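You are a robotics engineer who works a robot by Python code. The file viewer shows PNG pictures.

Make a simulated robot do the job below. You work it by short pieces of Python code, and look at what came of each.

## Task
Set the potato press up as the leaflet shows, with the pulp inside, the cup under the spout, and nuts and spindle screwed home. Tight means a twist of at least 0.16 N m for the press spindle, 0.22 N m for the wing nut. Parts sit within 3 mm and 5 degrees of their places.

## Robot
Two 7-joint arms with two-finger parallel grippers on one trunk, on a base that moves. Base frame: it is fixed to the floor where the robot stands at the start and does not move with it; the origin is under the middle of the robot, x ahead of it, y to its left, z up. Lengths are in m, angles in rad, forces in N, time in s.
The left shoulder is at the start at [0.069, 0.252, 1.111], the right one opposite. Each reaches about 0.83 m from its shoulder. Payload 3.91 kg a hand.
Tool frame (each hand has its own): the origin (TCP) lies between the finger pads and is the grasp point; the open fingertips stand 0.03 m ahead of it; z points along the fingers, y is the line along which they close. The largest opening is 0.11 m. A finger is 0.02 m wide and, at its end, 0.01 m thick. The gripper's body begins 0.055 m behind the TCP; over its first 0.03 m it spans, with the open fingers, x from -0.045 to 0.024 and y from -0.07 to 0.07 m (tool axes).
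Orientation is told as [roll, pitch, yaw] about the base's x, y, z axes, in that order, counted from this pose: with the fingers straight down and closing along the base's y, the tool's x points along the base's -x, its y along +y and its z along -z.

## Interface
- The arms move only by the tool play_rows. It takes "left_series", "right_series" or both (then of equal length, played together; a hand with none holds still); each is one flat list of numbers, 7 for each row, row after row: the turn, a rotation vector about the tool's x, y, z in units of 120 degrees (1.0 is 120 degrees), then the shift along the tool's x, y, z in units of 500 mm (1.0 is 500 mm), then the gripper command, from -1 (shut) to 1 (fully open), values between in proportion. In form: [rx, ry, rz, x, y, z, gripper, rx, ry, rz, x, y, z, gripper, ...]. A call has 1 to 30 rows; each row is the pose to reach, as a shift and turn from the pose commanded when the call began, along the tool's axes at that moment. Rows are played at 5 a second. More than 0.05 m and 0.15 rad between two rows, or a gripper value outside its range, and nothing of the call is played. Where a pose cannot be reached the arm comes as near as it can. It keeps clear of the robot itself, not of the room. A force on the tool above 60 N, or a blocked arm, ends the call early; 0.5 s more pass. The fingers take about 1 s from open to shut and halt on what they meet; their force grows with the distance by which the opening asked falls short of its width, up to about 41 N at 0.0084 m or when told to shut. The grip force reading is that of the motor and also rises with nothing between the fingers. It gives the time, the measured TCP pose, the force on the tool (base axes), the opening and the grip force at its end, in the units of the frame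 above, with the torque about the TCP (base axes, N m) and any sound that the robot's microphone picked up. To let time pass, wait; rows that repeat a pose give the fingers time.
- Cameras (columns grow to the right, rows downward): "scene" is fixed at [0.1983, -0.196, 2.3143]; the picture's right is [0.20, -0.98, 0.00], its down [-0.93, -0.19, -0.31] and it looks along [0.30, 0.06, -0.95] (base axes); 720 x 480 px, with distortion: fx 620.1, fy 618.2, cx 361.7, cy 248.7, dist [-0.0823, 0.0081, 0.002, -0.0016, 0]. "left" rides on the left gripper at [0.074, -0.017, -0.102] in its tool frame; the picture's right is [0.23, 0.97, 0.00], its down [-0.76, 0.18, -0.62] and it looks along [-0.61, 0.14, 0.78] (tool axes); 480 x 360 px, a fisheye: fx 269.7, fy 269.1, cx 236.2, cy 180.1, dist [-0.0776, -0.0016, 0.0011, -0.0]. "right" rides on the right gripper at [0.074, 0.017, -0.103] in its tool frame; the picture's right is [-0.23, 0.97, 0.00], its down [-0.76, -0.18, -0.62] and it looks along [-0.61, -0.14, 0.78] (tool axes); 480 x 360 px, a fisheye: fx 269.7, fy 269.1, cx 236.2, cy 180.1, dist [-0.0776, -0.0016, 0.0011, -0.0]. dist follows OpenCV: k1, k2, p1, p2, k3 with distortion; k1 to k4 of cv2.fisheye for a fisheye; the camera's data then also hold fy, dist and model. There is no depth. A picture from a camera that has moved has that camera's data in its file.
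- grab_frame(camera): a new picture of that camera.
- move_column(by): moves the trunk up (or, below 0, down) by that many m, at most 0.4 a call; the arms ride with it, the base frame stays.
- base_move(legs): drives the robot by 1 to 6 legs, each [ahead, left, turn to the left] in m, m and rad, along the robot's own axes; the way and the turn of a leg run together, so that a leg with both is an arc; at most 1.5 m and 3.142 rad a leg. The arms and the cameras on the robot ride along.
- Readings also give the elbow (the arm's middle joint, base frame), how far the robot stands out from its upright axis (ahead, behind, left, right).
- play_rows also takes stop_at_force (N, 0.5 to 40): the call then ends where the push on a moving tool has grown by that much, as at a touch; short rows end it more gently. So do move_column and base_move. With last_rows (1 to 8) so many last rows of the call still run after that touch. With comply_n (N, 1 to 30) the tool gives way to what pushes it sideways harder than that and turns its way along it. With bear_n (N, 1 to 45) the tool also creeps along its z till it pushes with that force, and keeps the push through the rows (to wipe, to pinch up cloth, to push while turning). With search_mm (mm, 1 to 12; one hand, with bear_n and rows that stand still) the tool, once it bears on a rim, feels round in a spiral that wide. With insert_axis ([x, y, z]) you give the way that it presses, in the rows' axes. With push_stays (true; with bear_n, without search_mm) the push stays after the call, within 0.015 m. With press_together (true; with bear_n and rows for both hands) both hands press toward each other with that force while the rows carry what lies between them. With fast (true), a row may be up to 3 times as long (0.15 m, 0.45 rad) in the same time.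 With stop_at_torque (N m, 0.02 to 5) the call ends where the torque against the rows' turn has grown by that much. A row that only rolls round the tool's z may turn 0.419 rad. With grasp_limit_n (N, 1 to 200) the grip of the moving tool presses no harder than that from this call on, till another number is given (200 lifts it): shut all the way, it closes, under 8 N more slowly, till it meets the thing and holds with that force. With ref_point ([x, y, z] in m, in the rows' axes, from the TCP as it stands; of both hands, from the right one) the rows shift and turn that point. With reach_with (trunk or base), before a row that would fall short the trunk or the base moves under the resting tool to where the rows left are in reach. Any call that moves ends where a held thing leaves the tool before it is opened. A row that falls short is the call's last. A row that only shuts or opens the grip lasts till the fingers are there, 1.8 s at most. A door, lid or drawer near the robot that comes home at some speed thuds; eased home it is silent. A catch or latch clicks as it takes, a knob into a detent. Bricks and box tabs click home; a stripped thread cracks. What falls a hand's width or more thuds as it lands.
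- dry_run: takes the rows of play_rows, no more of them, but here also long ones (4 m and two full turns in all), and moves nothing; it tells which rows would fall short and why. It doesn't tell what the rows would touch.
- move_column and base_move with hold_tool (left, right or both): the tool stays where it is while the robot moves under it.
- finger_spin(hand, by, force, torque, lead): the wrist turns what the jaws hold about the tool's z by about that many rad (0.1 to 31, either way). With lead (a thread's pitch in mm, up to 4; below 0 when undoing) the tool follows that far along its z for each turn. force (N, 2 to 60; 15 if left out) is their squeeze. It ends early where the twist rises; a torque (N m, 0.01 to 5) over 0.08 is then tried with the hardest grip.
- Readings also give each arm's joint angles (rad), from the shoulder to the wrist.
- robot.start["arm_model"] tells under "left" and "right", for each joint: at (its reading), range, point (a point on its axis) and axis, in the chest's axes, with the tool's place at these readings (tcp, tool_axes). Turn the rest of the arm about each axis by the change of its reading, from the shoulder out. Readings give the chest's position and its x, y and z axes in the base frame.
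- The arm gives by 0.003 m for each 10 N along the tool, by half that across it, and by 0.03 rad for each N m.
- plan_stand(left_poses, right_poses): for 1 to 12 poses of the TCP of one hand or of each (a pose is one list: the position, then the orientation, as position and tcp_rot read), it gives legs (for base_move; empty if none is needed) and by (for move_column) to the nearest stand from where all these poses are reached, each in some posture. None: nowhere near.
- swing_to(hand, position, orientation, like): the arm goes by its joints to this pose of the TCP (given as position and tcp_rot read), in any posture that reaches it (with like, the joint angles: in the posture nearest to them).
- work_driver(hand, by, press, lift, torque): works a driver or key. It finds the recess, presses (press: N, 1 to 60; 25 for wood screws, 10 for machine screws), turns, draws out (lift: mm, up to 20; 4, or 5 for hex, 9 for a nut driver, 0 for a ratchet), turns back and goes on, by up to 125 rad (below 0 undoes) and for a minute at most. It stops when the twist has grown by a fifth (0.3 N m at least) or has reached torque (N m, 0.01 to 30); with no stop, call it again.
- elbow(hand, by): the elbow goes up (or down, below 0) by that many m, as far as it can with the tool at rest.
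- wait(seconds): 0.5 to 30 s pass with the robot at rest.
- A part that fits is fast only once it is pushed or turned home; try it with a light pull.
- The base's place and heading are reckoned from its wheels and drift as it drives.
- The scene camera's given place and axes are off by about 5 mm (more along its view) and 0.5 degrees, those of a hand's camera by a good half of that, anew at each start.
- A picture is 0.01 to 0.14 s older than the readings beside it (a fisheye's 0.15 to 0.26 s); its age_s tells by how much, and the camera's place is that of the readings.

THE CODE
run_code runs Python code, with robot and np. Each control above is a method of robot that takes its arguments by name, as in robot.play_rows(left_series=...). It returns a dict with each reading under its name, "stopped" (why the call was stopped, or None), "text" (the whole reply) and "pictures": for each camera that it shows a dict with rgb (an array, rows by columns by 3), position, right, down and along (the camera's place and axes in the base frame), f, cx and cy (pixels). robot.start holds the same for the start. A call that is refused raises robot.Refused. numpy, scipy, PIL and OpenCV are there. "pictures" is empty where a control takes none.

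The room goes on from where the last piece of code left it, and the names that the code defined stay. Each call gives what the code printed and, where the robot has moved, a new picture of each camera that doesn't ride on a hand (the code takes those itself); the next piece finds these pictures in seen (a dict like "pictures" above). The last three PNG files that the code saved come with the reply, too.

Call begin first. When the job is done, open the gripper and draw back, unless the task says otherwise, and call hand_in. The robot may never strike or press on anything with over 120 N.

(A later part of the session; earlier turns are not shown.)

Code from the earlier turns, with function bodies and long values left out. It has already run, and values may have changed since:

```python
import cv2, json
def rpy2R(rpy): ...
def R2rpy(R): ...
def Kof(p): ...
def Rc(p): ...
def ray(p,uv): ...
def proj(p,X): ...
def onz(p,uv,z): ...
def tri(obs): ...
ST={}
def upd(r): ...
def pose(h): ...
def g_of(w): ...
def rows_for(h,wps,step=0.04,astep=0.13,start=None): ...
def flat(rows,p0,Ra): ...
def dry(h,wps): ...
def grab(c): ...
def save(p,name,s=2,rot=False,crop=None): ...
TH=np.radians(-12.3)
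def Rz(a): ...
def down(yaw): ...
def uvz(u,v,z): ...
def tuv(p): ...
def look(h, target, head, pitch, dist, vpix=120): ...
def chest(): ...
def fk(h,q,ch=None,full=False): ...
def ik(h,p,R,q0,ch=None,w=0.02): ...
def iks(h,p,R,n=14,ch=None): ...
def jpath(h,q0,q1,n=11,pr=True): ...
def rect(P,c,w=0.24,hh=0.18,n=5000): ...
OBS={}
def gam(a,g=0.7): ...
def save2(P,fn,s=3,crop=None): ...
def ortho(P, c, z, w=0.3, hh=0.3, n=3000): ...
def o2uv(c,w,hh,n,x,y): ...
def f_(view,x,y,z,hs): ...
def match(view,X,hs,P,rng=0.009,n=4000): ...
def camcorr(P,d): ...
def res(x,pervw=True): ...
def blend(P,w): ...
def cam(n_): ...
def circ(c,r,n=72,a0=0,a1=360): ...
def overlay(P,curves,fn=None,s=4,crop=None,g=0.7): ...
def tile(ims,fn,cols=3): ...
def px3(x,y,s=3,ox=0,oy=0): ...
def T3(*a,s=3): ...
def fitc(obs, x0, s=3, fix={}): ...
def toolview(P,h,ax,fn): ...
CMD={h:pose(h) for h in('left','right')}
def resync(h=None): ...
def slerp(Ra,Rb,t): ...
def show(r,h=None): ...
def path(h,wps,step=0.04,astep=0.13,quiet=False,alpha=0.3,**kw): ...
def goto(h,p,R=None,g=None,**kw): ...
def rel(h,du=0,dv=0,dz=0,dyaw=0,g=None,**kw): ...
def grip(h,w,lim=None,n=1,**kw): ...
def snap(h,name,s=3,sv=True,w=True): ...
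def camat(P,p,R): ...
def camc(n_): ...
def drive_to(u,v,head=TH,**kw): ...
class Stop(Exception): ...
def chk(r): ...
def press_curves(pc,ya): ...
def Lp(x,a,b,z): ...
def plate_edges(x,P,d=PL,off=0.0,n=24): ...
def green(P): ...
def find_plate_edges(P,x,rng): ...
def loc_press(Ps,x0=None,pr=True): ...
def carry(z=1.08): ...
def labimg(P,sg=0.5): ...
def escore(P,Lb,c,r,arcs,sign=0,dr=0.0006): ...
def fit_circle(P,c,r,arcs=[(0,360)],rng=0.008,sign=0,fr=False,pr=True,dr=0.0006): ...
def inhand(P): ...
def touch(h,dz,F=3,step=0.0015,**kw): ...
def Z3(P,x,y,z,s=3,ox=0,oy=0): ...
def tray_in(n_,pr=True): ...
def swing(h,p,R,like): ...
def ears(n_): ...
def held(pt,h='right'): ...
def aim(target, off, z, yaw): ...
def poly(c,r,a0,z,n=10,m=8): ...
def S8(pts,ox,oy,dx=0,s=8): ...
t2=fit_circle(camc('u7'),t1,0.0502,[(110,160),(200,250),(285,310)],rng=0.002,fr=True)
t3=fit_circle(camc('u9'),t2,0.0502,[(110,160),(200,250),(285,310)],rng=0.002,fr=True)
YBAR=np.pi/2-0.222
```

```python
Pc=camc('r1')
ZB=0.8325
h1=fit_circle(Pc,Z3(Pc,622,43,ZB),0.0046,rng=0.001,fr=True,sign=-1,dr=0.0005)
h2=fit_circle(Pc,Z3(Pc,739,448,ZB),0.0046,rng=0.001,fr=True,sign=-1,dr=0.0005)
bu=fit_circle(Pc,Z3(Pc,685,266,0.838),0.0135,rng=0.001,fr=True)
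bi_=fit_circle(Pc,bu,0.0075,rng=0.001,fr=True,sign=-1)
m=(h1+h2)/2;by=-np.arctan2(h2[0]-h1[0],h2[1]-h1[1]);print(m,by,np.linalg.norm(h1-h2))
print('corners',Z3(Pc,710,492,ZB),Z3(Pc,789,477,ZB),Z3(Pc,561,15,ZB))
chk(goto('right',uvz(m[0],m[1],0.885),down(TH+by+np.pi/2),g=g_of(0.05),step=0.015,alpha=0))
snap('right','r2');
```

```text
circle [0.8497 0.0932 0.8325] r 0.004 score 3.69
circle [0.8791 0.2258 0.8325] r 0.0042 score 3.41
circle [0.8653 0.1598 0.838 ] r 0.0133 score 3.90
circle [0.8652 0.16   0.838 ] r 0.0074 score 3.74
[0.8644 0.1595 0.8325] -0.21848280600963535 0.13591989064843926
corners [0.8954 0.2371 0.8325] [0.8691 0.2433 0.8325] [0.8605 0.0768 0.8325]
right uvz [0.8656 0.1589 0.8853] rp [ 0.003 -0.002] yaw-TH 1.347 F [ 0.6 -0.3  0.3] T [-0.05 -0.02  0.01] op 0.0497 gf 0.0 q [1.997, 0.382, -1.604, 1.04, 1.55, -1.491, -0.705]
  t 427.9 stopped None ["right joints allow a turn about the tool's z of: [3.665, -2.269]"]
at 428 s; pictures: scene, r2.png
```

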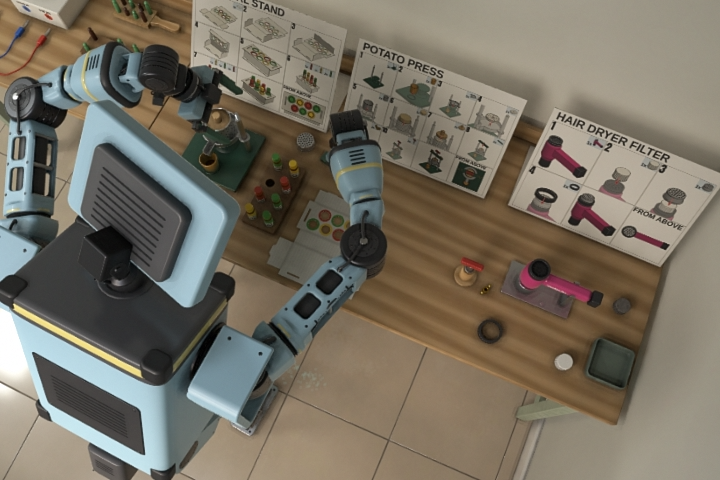

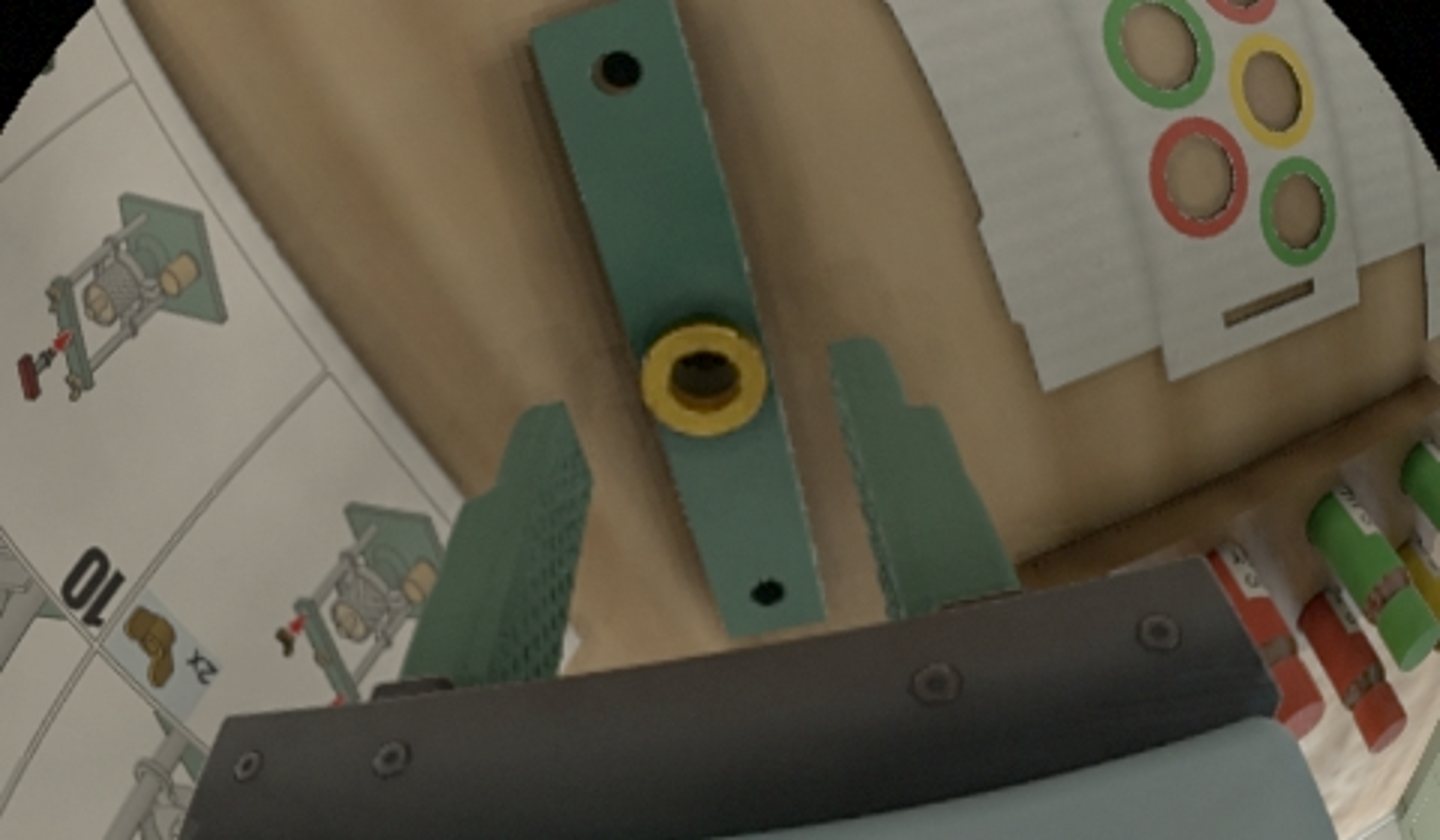

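```python
Pc=camc('r2')
h1=fit_circle(Pc,Z3(Pc,617,72,ZB),0.0047,rng=0.0,fr=True,dr=0.0004)
h2=fit_circle(Pc,Z3(Pc,767,591,ZB),0.0044,rng=0.0,fr=True,sign=-1,dr=0.0005)
bu=fit_circle(Pc,Z3(Pc,704,379,0.838),0.0133,rng=0.001,fr=True)
m=(h1+h2)/2;by=-np.arctan2(h2[0]-h1[0],h2[1]-h1[1]);print(m,by,np.linalg.norm(h1-h2))
chk(goto('right',uvz(m[0],m[1],0.852),down(TH+by+np.pi/2),step=0.005,alpha=0,stop_at_force=4))
grip('right',0,lim=200,n=2)
snap('right','r3',sv=False)
chk(rel('right',dz=0.012,step=0.002));snap('right','r4',sv=False)
tile([cv2.resize(gam(OBS[n_]['rgb'])[0:240,150:330],None,fx=5,fy=5,interpolation=cv2.INTER_CUBIC) for n_ in('r3','r4')],'a.png',2)
```

```text
circle [0.8502 0.0931 0.8325] r 0.0047 score 3.46
circle [0.8787 0.2263 0.8325] r 0.0043 score 3.70
circle [0.8648 0.1602 0.838 ] r 0.0133 score 4.49
[0.8644 0.1597 0.8325] -0.2109390592410745 0.13619105253928543
right uvz [0.8634 0.1602 0.8526] rp [ 0.001 -0.001] yaw-TH 1.356 F [-0.8  1.4  0.4] T [0.02 0.01 0.01] op 0.0497 gf 0.2 q [1.941, 0.372, -1.609, 1.019, 1.52, -1.443, -0.719]
  t 430.2 stopped None ["right joints allow a turn about the tool's z of: [3.665, -2.269]"]
right uvz [0.8633 0.1604 0.8525] rp [-0.001  0.001] yaw-TH 1.356 F [0.  0.3 0.1] T [ 0.05 -0.02  0.  ] op 0.0278 gf 40.7 q [1.941, 0.372, -1.609, 1.021, 1.518, -1.443, -0.717]
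  t 431.2 stopped None ["right joints allow a turn about the tool's z of: [3.665, -2.269]"]
right uvz [0.8648 0.1592 0.8653] rp [-0.001 -0.001] yaw-TH 1.356 F [-0.4  0.3 -3.5] T [0.02 0.   0.02] op 0.0279 gf 40.9 q [1.958, 0.38, -1.597, 1.037, 1.524, -1.466, -0.712]
  t 433.2 stopped None ["right joints allow a turn about the tool's z of: [3.665, -2.269]"]
at 434 s; pictures: scene, a.png
```

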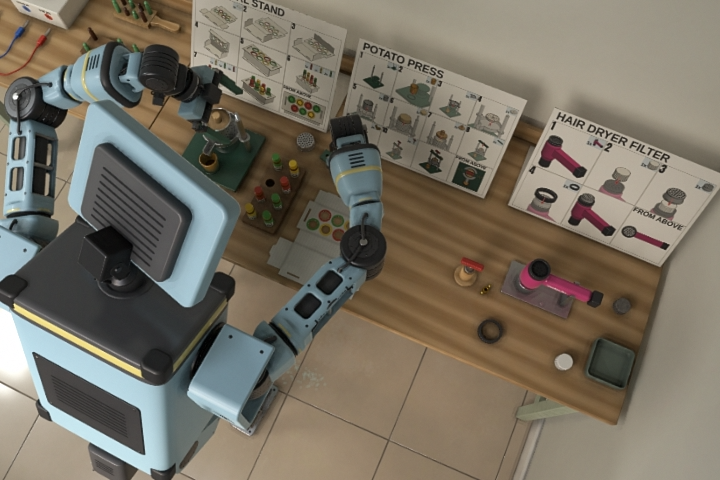

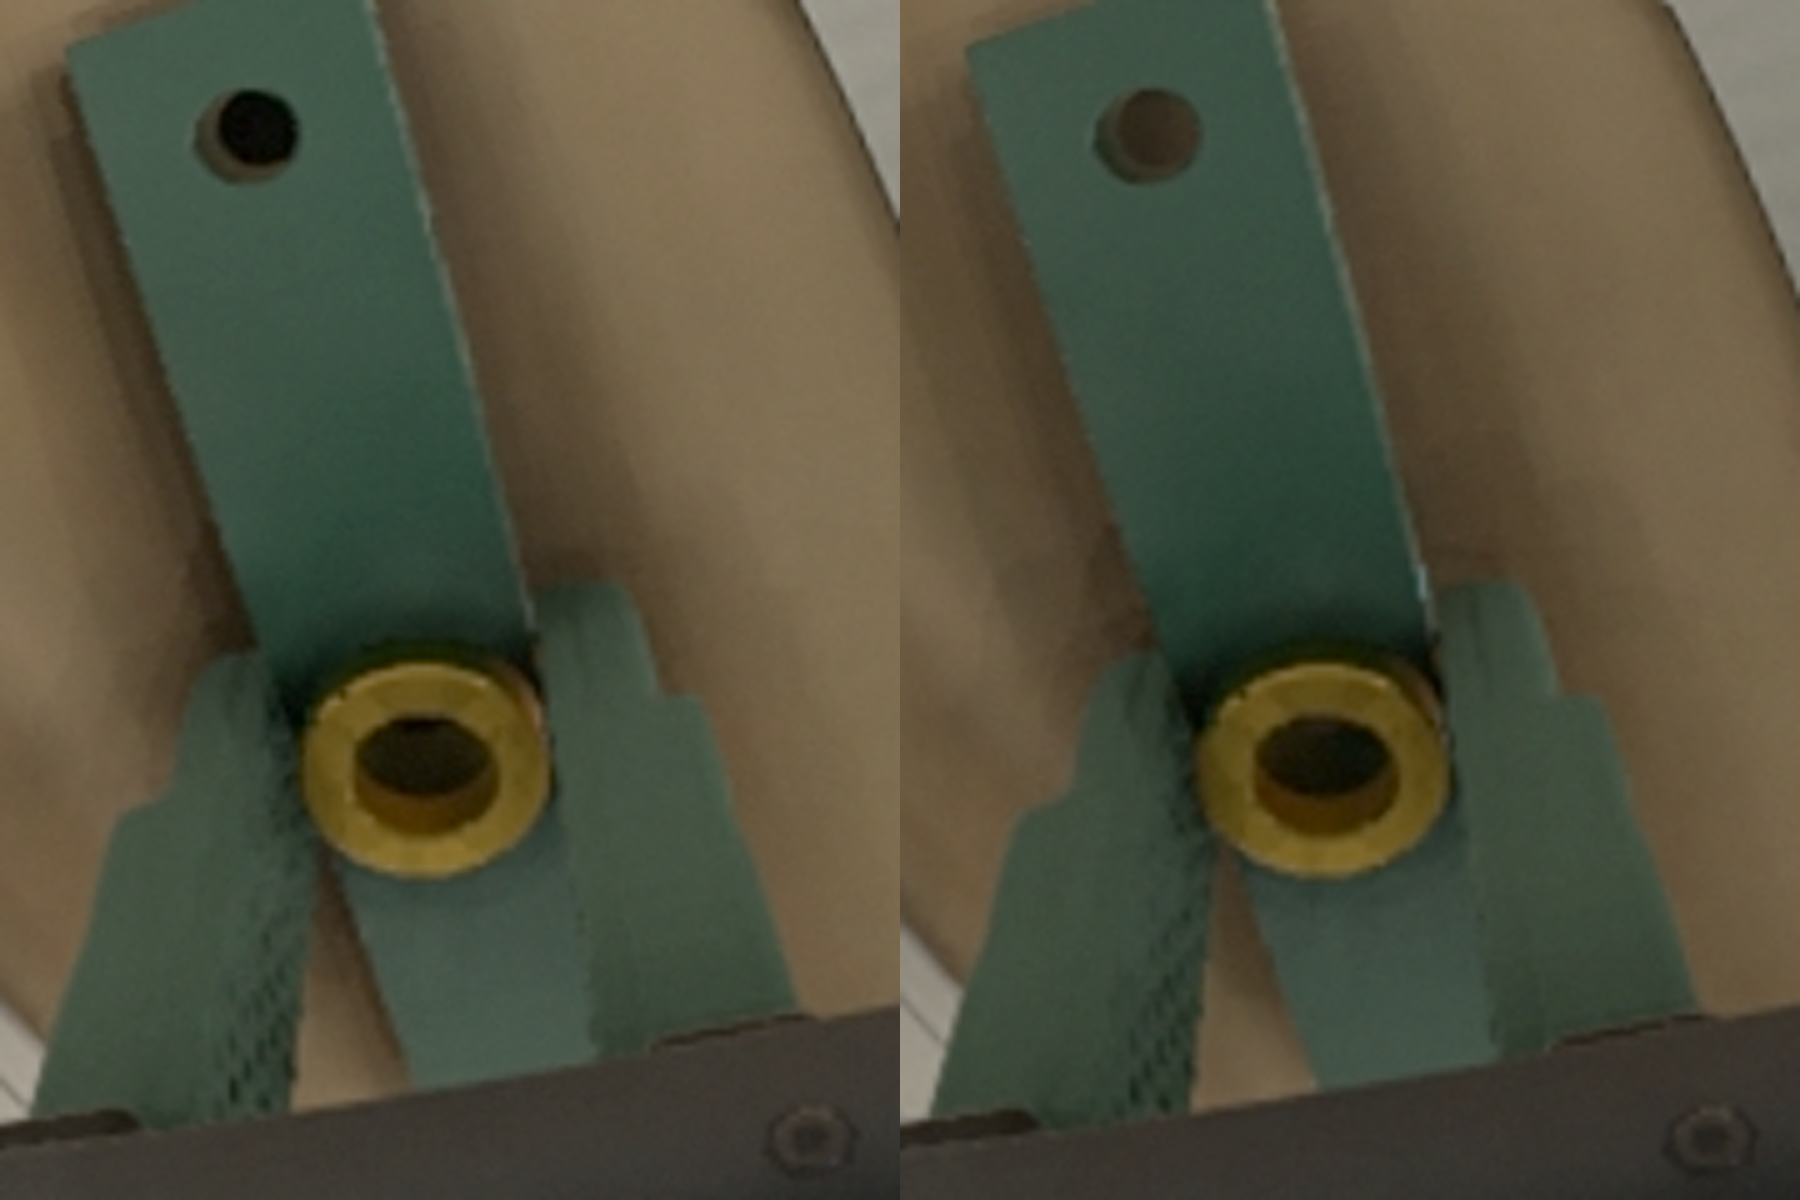

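```python
Pi=inhand('r4')
hh=fit_circle(Pi,Z3(Pi,1148-900,137,-0.0197,5,150,0),0.0047,rng=0.0,fr=True,dr=0.0004)
hb=fit_circle(Pi,Z3(Pi,1326-900,770,-0.0142,5,150,0),0.0133,rng=0.001,fr=True)
chk(rel('right',dz=0.05,step=0.012,quiet=True))
chk(rel('right',dz=0.10,du=-0.05,dv=-0.02,step=0.025,quiet=True))
chk(goto('right',carry(1.04),down(TH+np.pi/2),step=0.03,quiet=True))
chk(drive_to(0.21,0.59))
TC=np.array([0.811,0.497])
chk(path('right',[(uvz(0.68,0.46,1.10),down(TH+np.pi/2)),(uvz(TC[0]-0.045,TC[1]-0.005,1.10),down(TH+np.pi/2))],step=0.025))
snap('right','r5');snap('left','l11',sv=False);save2(OBS['l11'],'b.png',6,(140,30,320,220))
```

```text
circle [-0.0689  0.0004 -0.0197] r 0.0049 score 3.19
circle [ 0.0002 -0.0001 -0.0142] r 0.0134 score 4.33
left uvz [0.7496 0.6662 1.1274] rp [ 0.128 -0.508] yaw-TH -1.369 F [ 1.1 -0.2 -1.5] T [-0.03  0.    0.  ] op 0.1099 gf 0.0 q [2.272, 0.552, -1.346, 1.669, 1.766, -1.361, -0.176]
right uvz [0.6135 0.4157 1.0411] rp [0.003 0.004] yaw-TH 1.599 F [ 0.6  0.6 -4.1] T [-0.05 -0.   -0.03] op 0.0279 gf 41.0 q [2.248, 0.831, -1.419, 2.155, 1.841, -1.742, -0.229]
  t 442.0 stopped None []
base [0.211  0.5981 0.    ] 0.011675497995302542 [0.61, 0.296, 0.475, 0.544] [0.3819, 0.5308, 1.1318]
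right uvz [0.7642 0.488  1.0996] rp [0.002 0.   ] yaw-TH 1.570 F [-0.8  0.5 -4.4] T [-0.02  0.01 -0.01] op 0.0279 gf 41.3 q [2.349, 0.396, -1.494, 1.379, 1.801, -1.801, -0.541]
  t 444.0 stopped None ["right joints allow a turn about the tool's z of: [3.665, -2.443]"]
at 445 s; pictures: scene, r5.png, b.png
```

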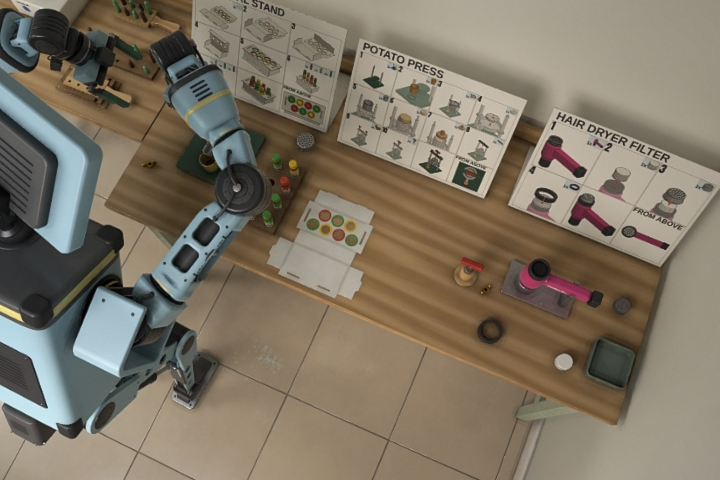

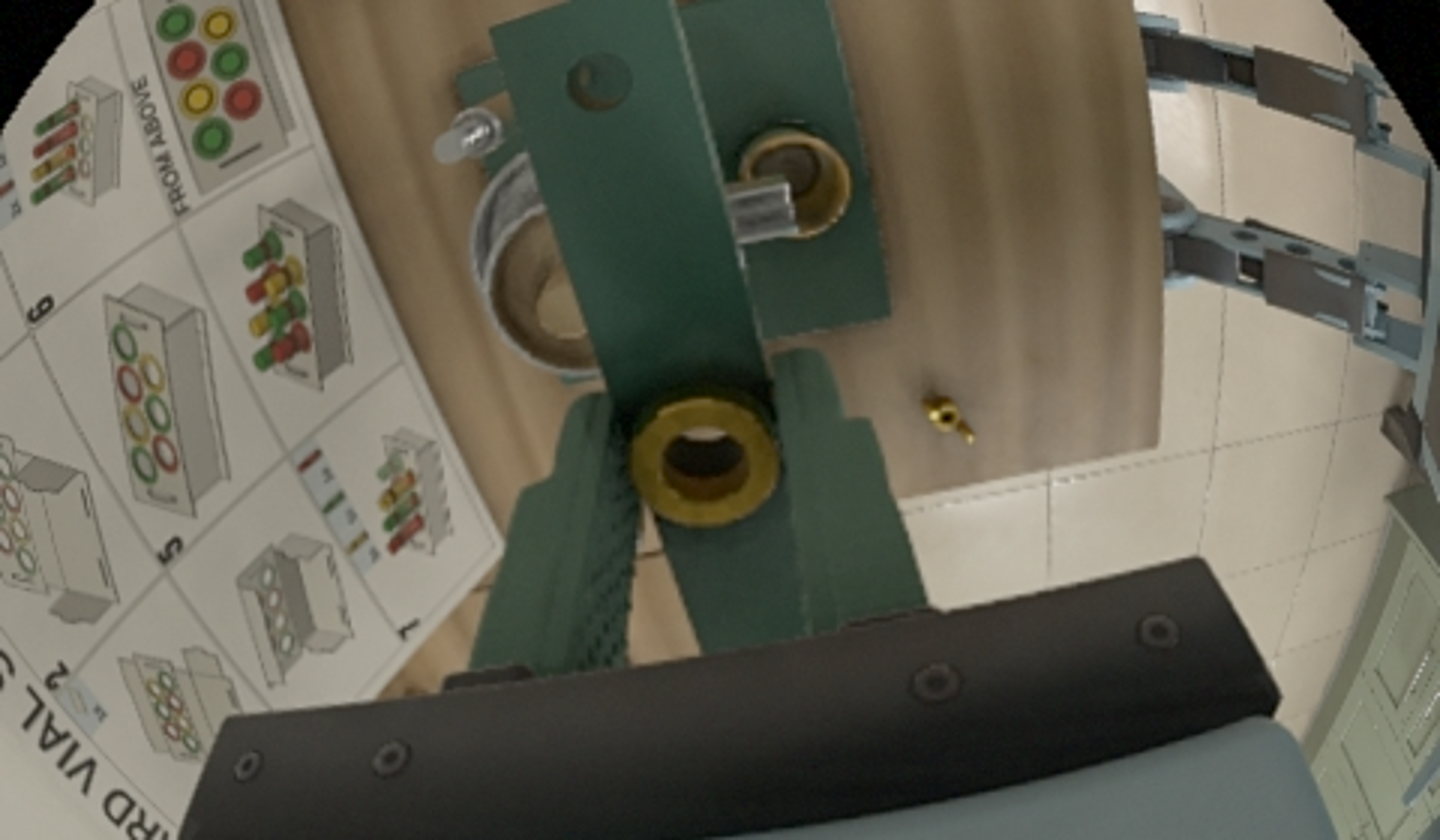

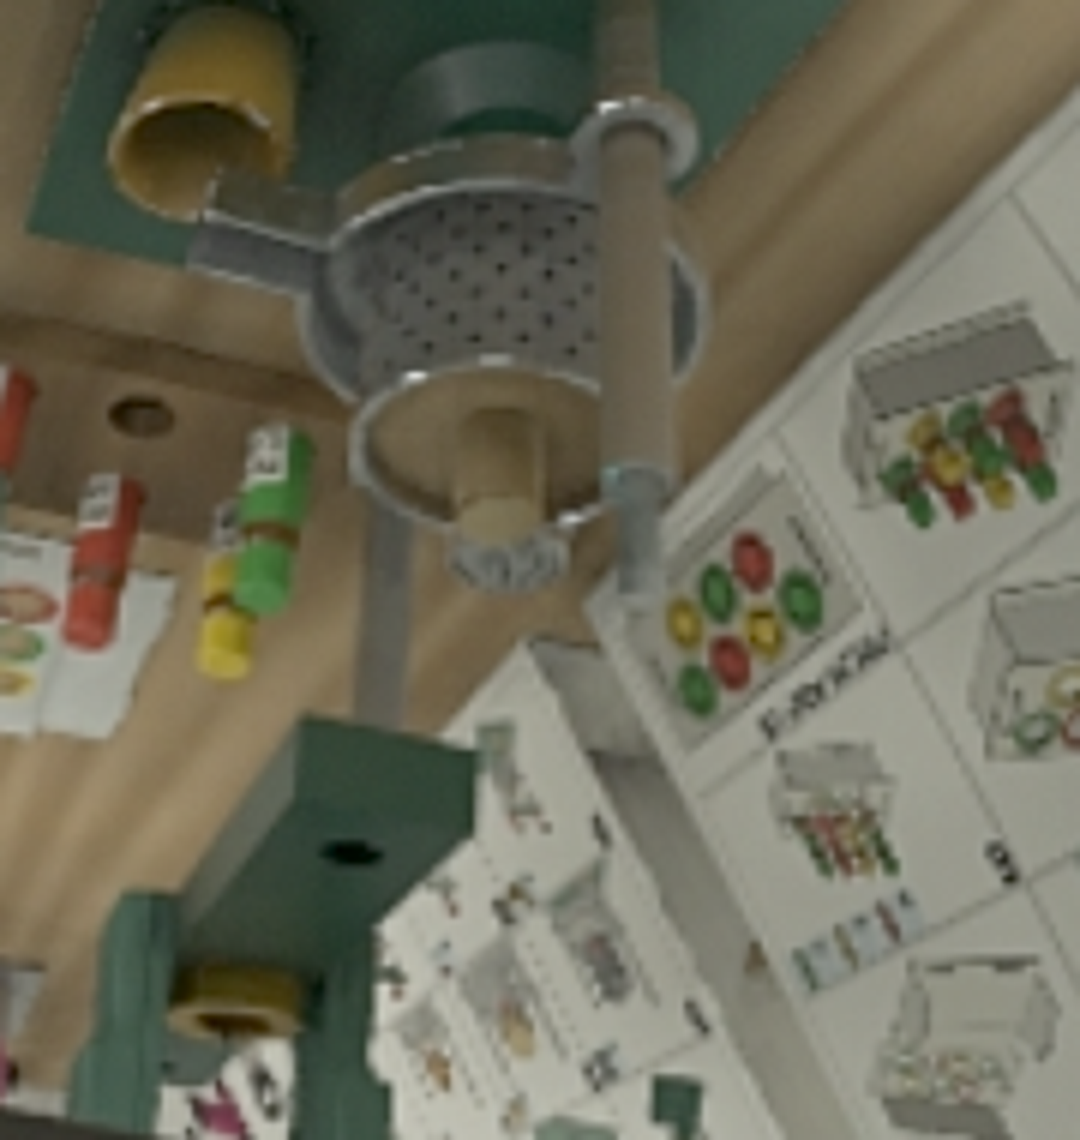

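```python
Pc=camc('r5')
a1=Z3(Pc,448,148,1.0275);a2=Z3(Pc,478,132,1.0035);print(a1,a2)
a2=fit_circle(Pc,a2,0.0065,rng=0.0,fr=True,dr=0.0004)
pR=(a1+a2)/2
Pl=cam('l11');o=tuv(Pl['position']);d=tuv(ray(Pl,px3(636,478,6,140,30)))
ts=np.linspace(0.15,0.4,2000);Q=o+ts[:,None]*d;i=np.argmin(np.abs(np.hypot(Q[:,0]-pR[0],Q[:,1]-pR[1])-0.136));pL=Q[i];print('pL',pL)
py=-np.arctan2(pL[0]-pR[0],pL[1]-pR[1]);print('yaw',py)
print('left hole seen',Z3(Pl,352,852,1.0803,6,140,30),'pred',held((0.0675,-0.0002,-0.0197)))
YR=np.pi/2+py+0.003
hh=np.array([-0.0685,0.0004,-0.0197])
chk(goto('right',aim(pR,hh,1.085,YR),down(TH+YR),step=0.012,alpha=0,quiet=True))
chk(goto('right',aim(pR,hh,1.066,YR),down(TH+YR),step=0.004,alpha=0))
snap('right','r6',sv=False);snap('left','l12',sv=False)
def barviews(nr,nl):
    eR=held(hh);eL=held((0.0675,-0.0002,-0.0197))
    cv=[np.vstack([circ((pR[0],pR[1],1.0275),0.003,16),circ((pL[0],pL[1],1.0275),0.003,16),circ((pL[0],pL[1],1.0035),0.0065,16)]),np.vstack([circ(eR,0.0047,20),circ(eL,0.0047,20)]),circ(eR-[0,0,0.012],0.0047,20)]
    tile([overlay(camc(nr),cv,s=18,crop=(175,2,225,52),g=0.55),overlay(cam(nl),cv,s=12,crop=(205,90,280,165),g=0.55)],'a.png',2)
barviews('r6','l12')
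```

```text
[0.8098 0.4289 1.0275] [0.8093 0.4295 1.0035]
circle [0.8093 0.4299 1.0035] r 0.0063 score 2.21
pL [0.8097 0.5654 1.0038]
yaw -0.0008371954385259689
left hole seen [0.7661 0.5543 1.0803] pred [0.7657 0.5583 1.0802]
right uvz [0.8108 0.4962 1.0651] rp [ 0.    -0.001] yaw-TH 1.570 F [ 0.1  0.2 -4.7] T [ 0.02 -0.04  0.05] op 0.0279 gf 41.4 q [2.3, 0.304, -1.538, 1.169, 1.74, -1.751, -0.674]
  t 448.2 stopped None ["right joints allow a turn about the tool's z of: [3.665, -2.269]"]
at 449 s; pictures: scene, a.png
```

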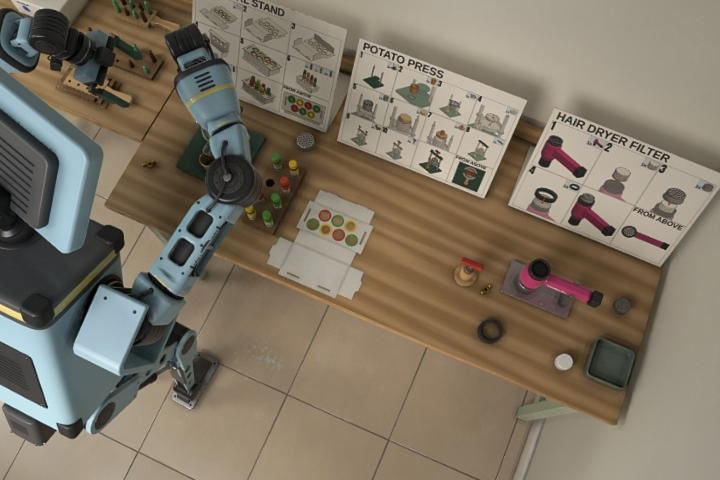

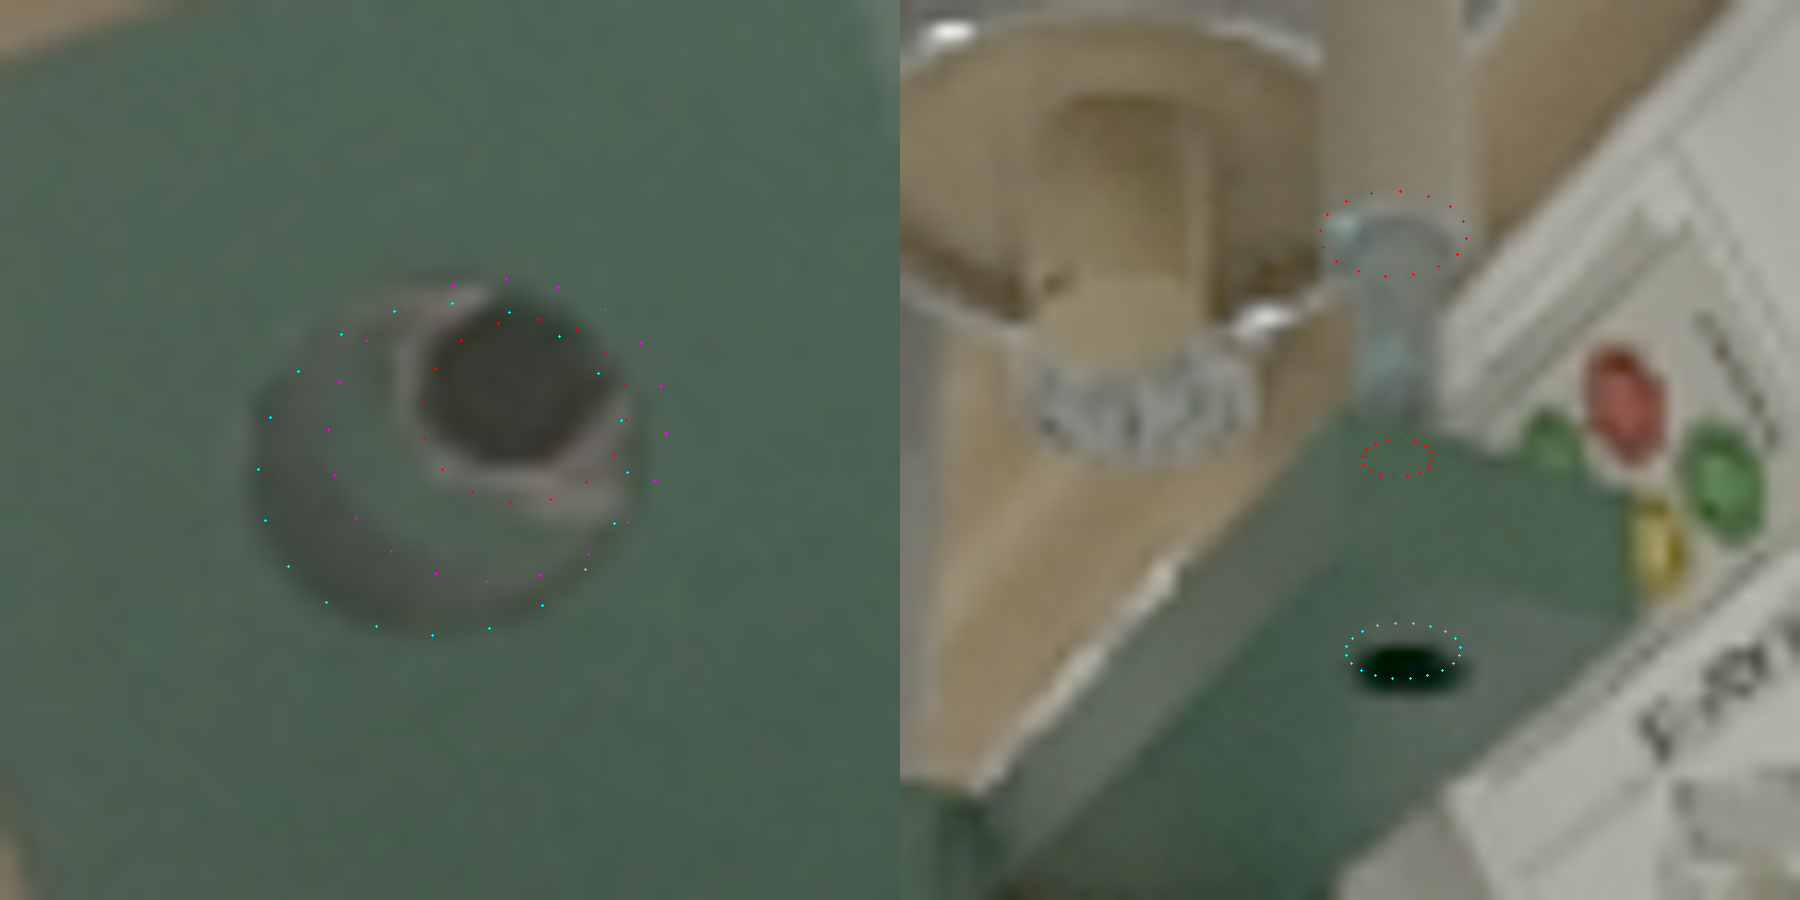

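```python
rel('right',dv=-0.0004,quiet=True)
r=touch('right',-0.035,F=4,step=0.0012)
snap('right','r7',sv=False);snap('left','l13',sv=False);barviews('r7','l13');show(ST|{'text':''},'right')
```

```text
right uvz [0.8098 0.4971 1.0485] rp [ 0.    -0.001] yaw-TH 1.570 F [ 1.   0.8 -4.1] T [-0.   -0.03 -0.04] op 0.0279 gf 40.9 q [2.253, 0.318, -1.545, 1.201, 1.716, -1.717, -0.661]
  t 453.6 stopped stopped in row 18 (right hand): the force on the tool changed by as much as was asked; the commanded pose now lies on the row's line, as far along as the tool got ["right joints allow a turn about the tool's z of: [3.665, -2.269]", "stopped in row 18 (right hand): the force on the tool changed by as much as was asked; the commanded pose now lies on the row's line, as far along as the tool got"]
right uvz [0.8097 0.4971 1.0487] rp [ 0.    -0.001] yaw-TH 1.570 F [-0.3  0.5 -4.6] T [-0.01 -0.    0.01] op 0.0279 gf 41.2 q [2.253, 0.316, -1.545, 1.201, 1.716, -1.717, -0.661]
  t 454.6 stopped None ['']
at 455 s; pictures: scene, a.png
```

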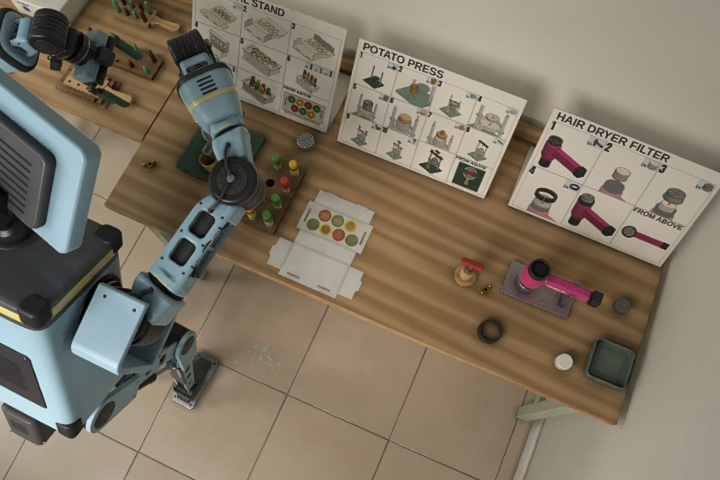

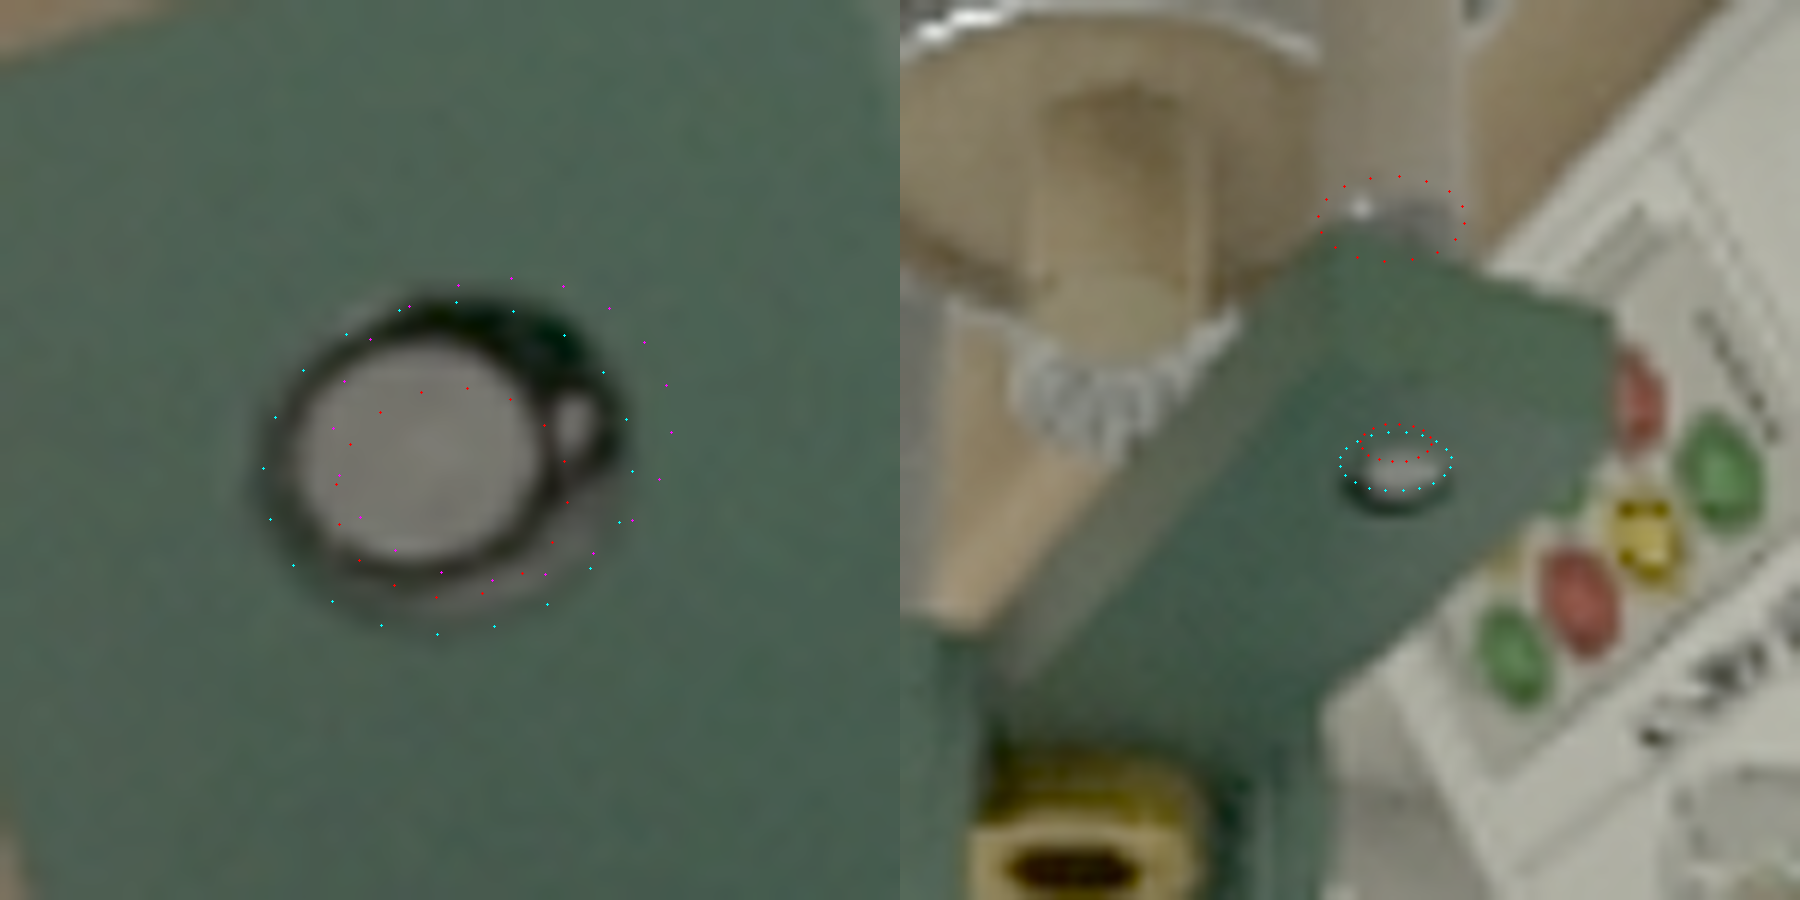

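```python
rel('right',du=0.0004,dv=-0.0002,quiet=True)
r=touch('right',-0.018,F=6,step=0.001)
snap('right','r8',sv=False);snap('left','l14',sv=False);barviews('r8','l14');show(ST|{'text':''},'right')
```

```text
right uvz [0.8096 0.4971 1.036 ] rp [0. 0.] yaw-TH 1.570 F [-0.8 -0.1 -4. ] T [-0.01 -0.    0.03] op 0.0279 gf 41.4 q [2.232, 0.319, -1.546, 1.211, 1.7, -1.703, -0.656]
  t 458.4 stopped stopped in row 16 (right hand): the force on the tool changed by as much as was asked; the commanded pose now lies on the row's line, as far along as the tool got ["right joints allow a turn about the tool's z of: [3.665, -2.269]", "stopped in row 16 (right hand): the force on the tool changed by as much as was asked; the commanded pose now lies on the row's line, as far along as the tool got"]
right uvz [0.8097 0.4971 1.036 ] rp [0. 0.] yaw-TH 1.570 F [-0.2 -0.4 -2.6] T [-0.02 -0.01 -0.01] op 0.0279 gf 40.7 q [2.232, 0.319, -1.546, 1.211, 1.7, -1.703, -0.656]
  t 459.4 stopped None ['']
at 459 s; pictures: scene, a.png
```

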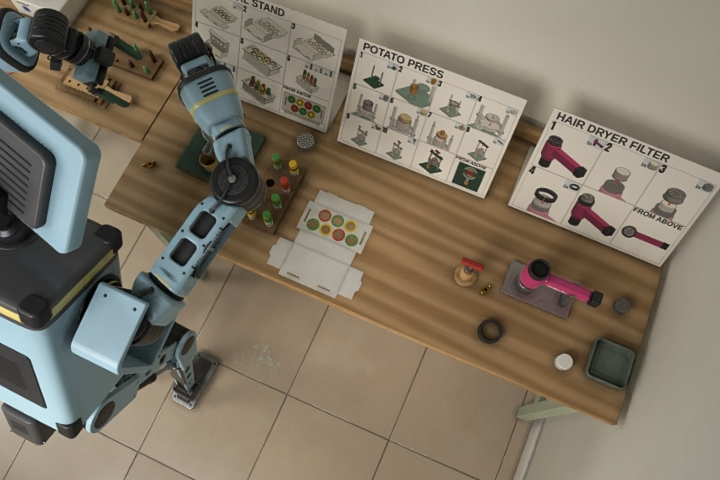

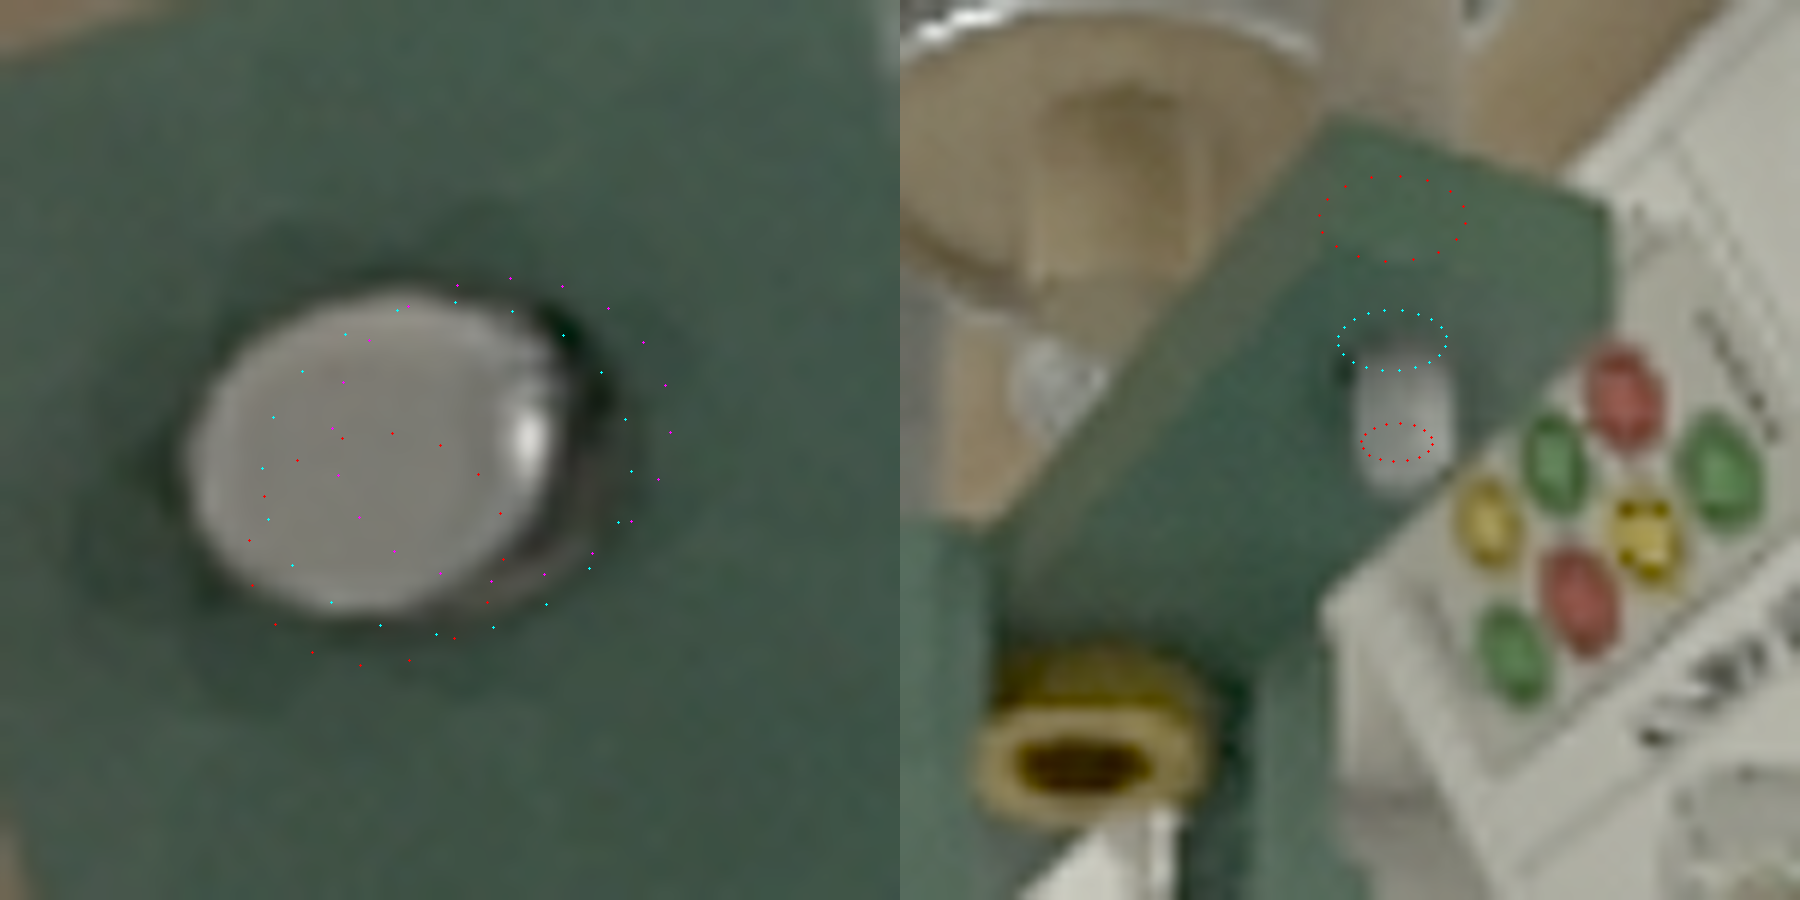

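```python
rel('right',dz=-0.0008,quiet=True)
grip('right',0.06)
chk(rel('right',dz=0.055,step=0.008,quiet=True))
grip('right',0.11)
snap('right','r9')
LVIEW=CMD['left']
chk(goto('left',uvz(0.66,0.90,1.16),down(TH-1.2),step=0.03))
chk(path('right',[(uvz(0.66,0.55,1.09),down(TH+0.6)),(uvz(0.65,0.654,0.98),down(TH+0.3)),(uvz(0.665,0.654,0.89),down(TH+0.3))],step=0.03))
snap('right','n1');
```

```text
right uvz [0.8106 0.4954 1.0366] rp [ 0.    -0.001] yaw-TH 1.570 F [-0.4 -0.1  0.3] T [-0.01 -0.    0.01] op 0.0599 gf 0.0 q [2.231, 0.321, -1.546, 1.213, 1.698, -1.702, -0.658]
  t 460.9 stopped None ["right joints allow a turn about the tool's z of: [3.665, -2.269]"]
right uvz [0.81   0.4952 1.0909] rp [ 0.    -0.001] yaw-TH 1.570 F [ 0.5  0.6 -0.9] T [-0.    0.01  0.  ] op 0.1099 gf 0.1 q [2.302, 0.291, -1.496, 1.136, 1.728, -1.798, -0.686]
  t 463.5 stopped None ["right joints allow a turn about the tool's z of: [3.665, -2.269]"]
left uvz [0.6584 0.8964 1.1602] rp [ 0.001 -0.003] yaw-TH -1.198 F [-0.1 -0.2 -0.5] T [-0.01 -0.01 -0.01] op 0.1099 gf 0.1 q [2.531, 0.944, -1.504, 1.794, 1.962, -1.937, -0.279]
  t 466.4 stopped None ["left joints allow a turn about the tool's z of: [2.618, -3.316]"]
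right uvz [0.6658 0.6524 0.8903] rp [ 0.002 -0.003] yaw-TH 0.303 F [-0.7  0.8 -1.3] T [0.01 0.01 0.  ] op 0.1099 gf 0.0 q [2.136, 0.079, -1.773, 1.583, 1.642, -1.372, 1.197]
  t 470.7 stopped None ["right joints allow a turn about the tool's z of: [1.745, -4.189]"]
at 471 s; pictures: scene, r9.png, n1.png
```

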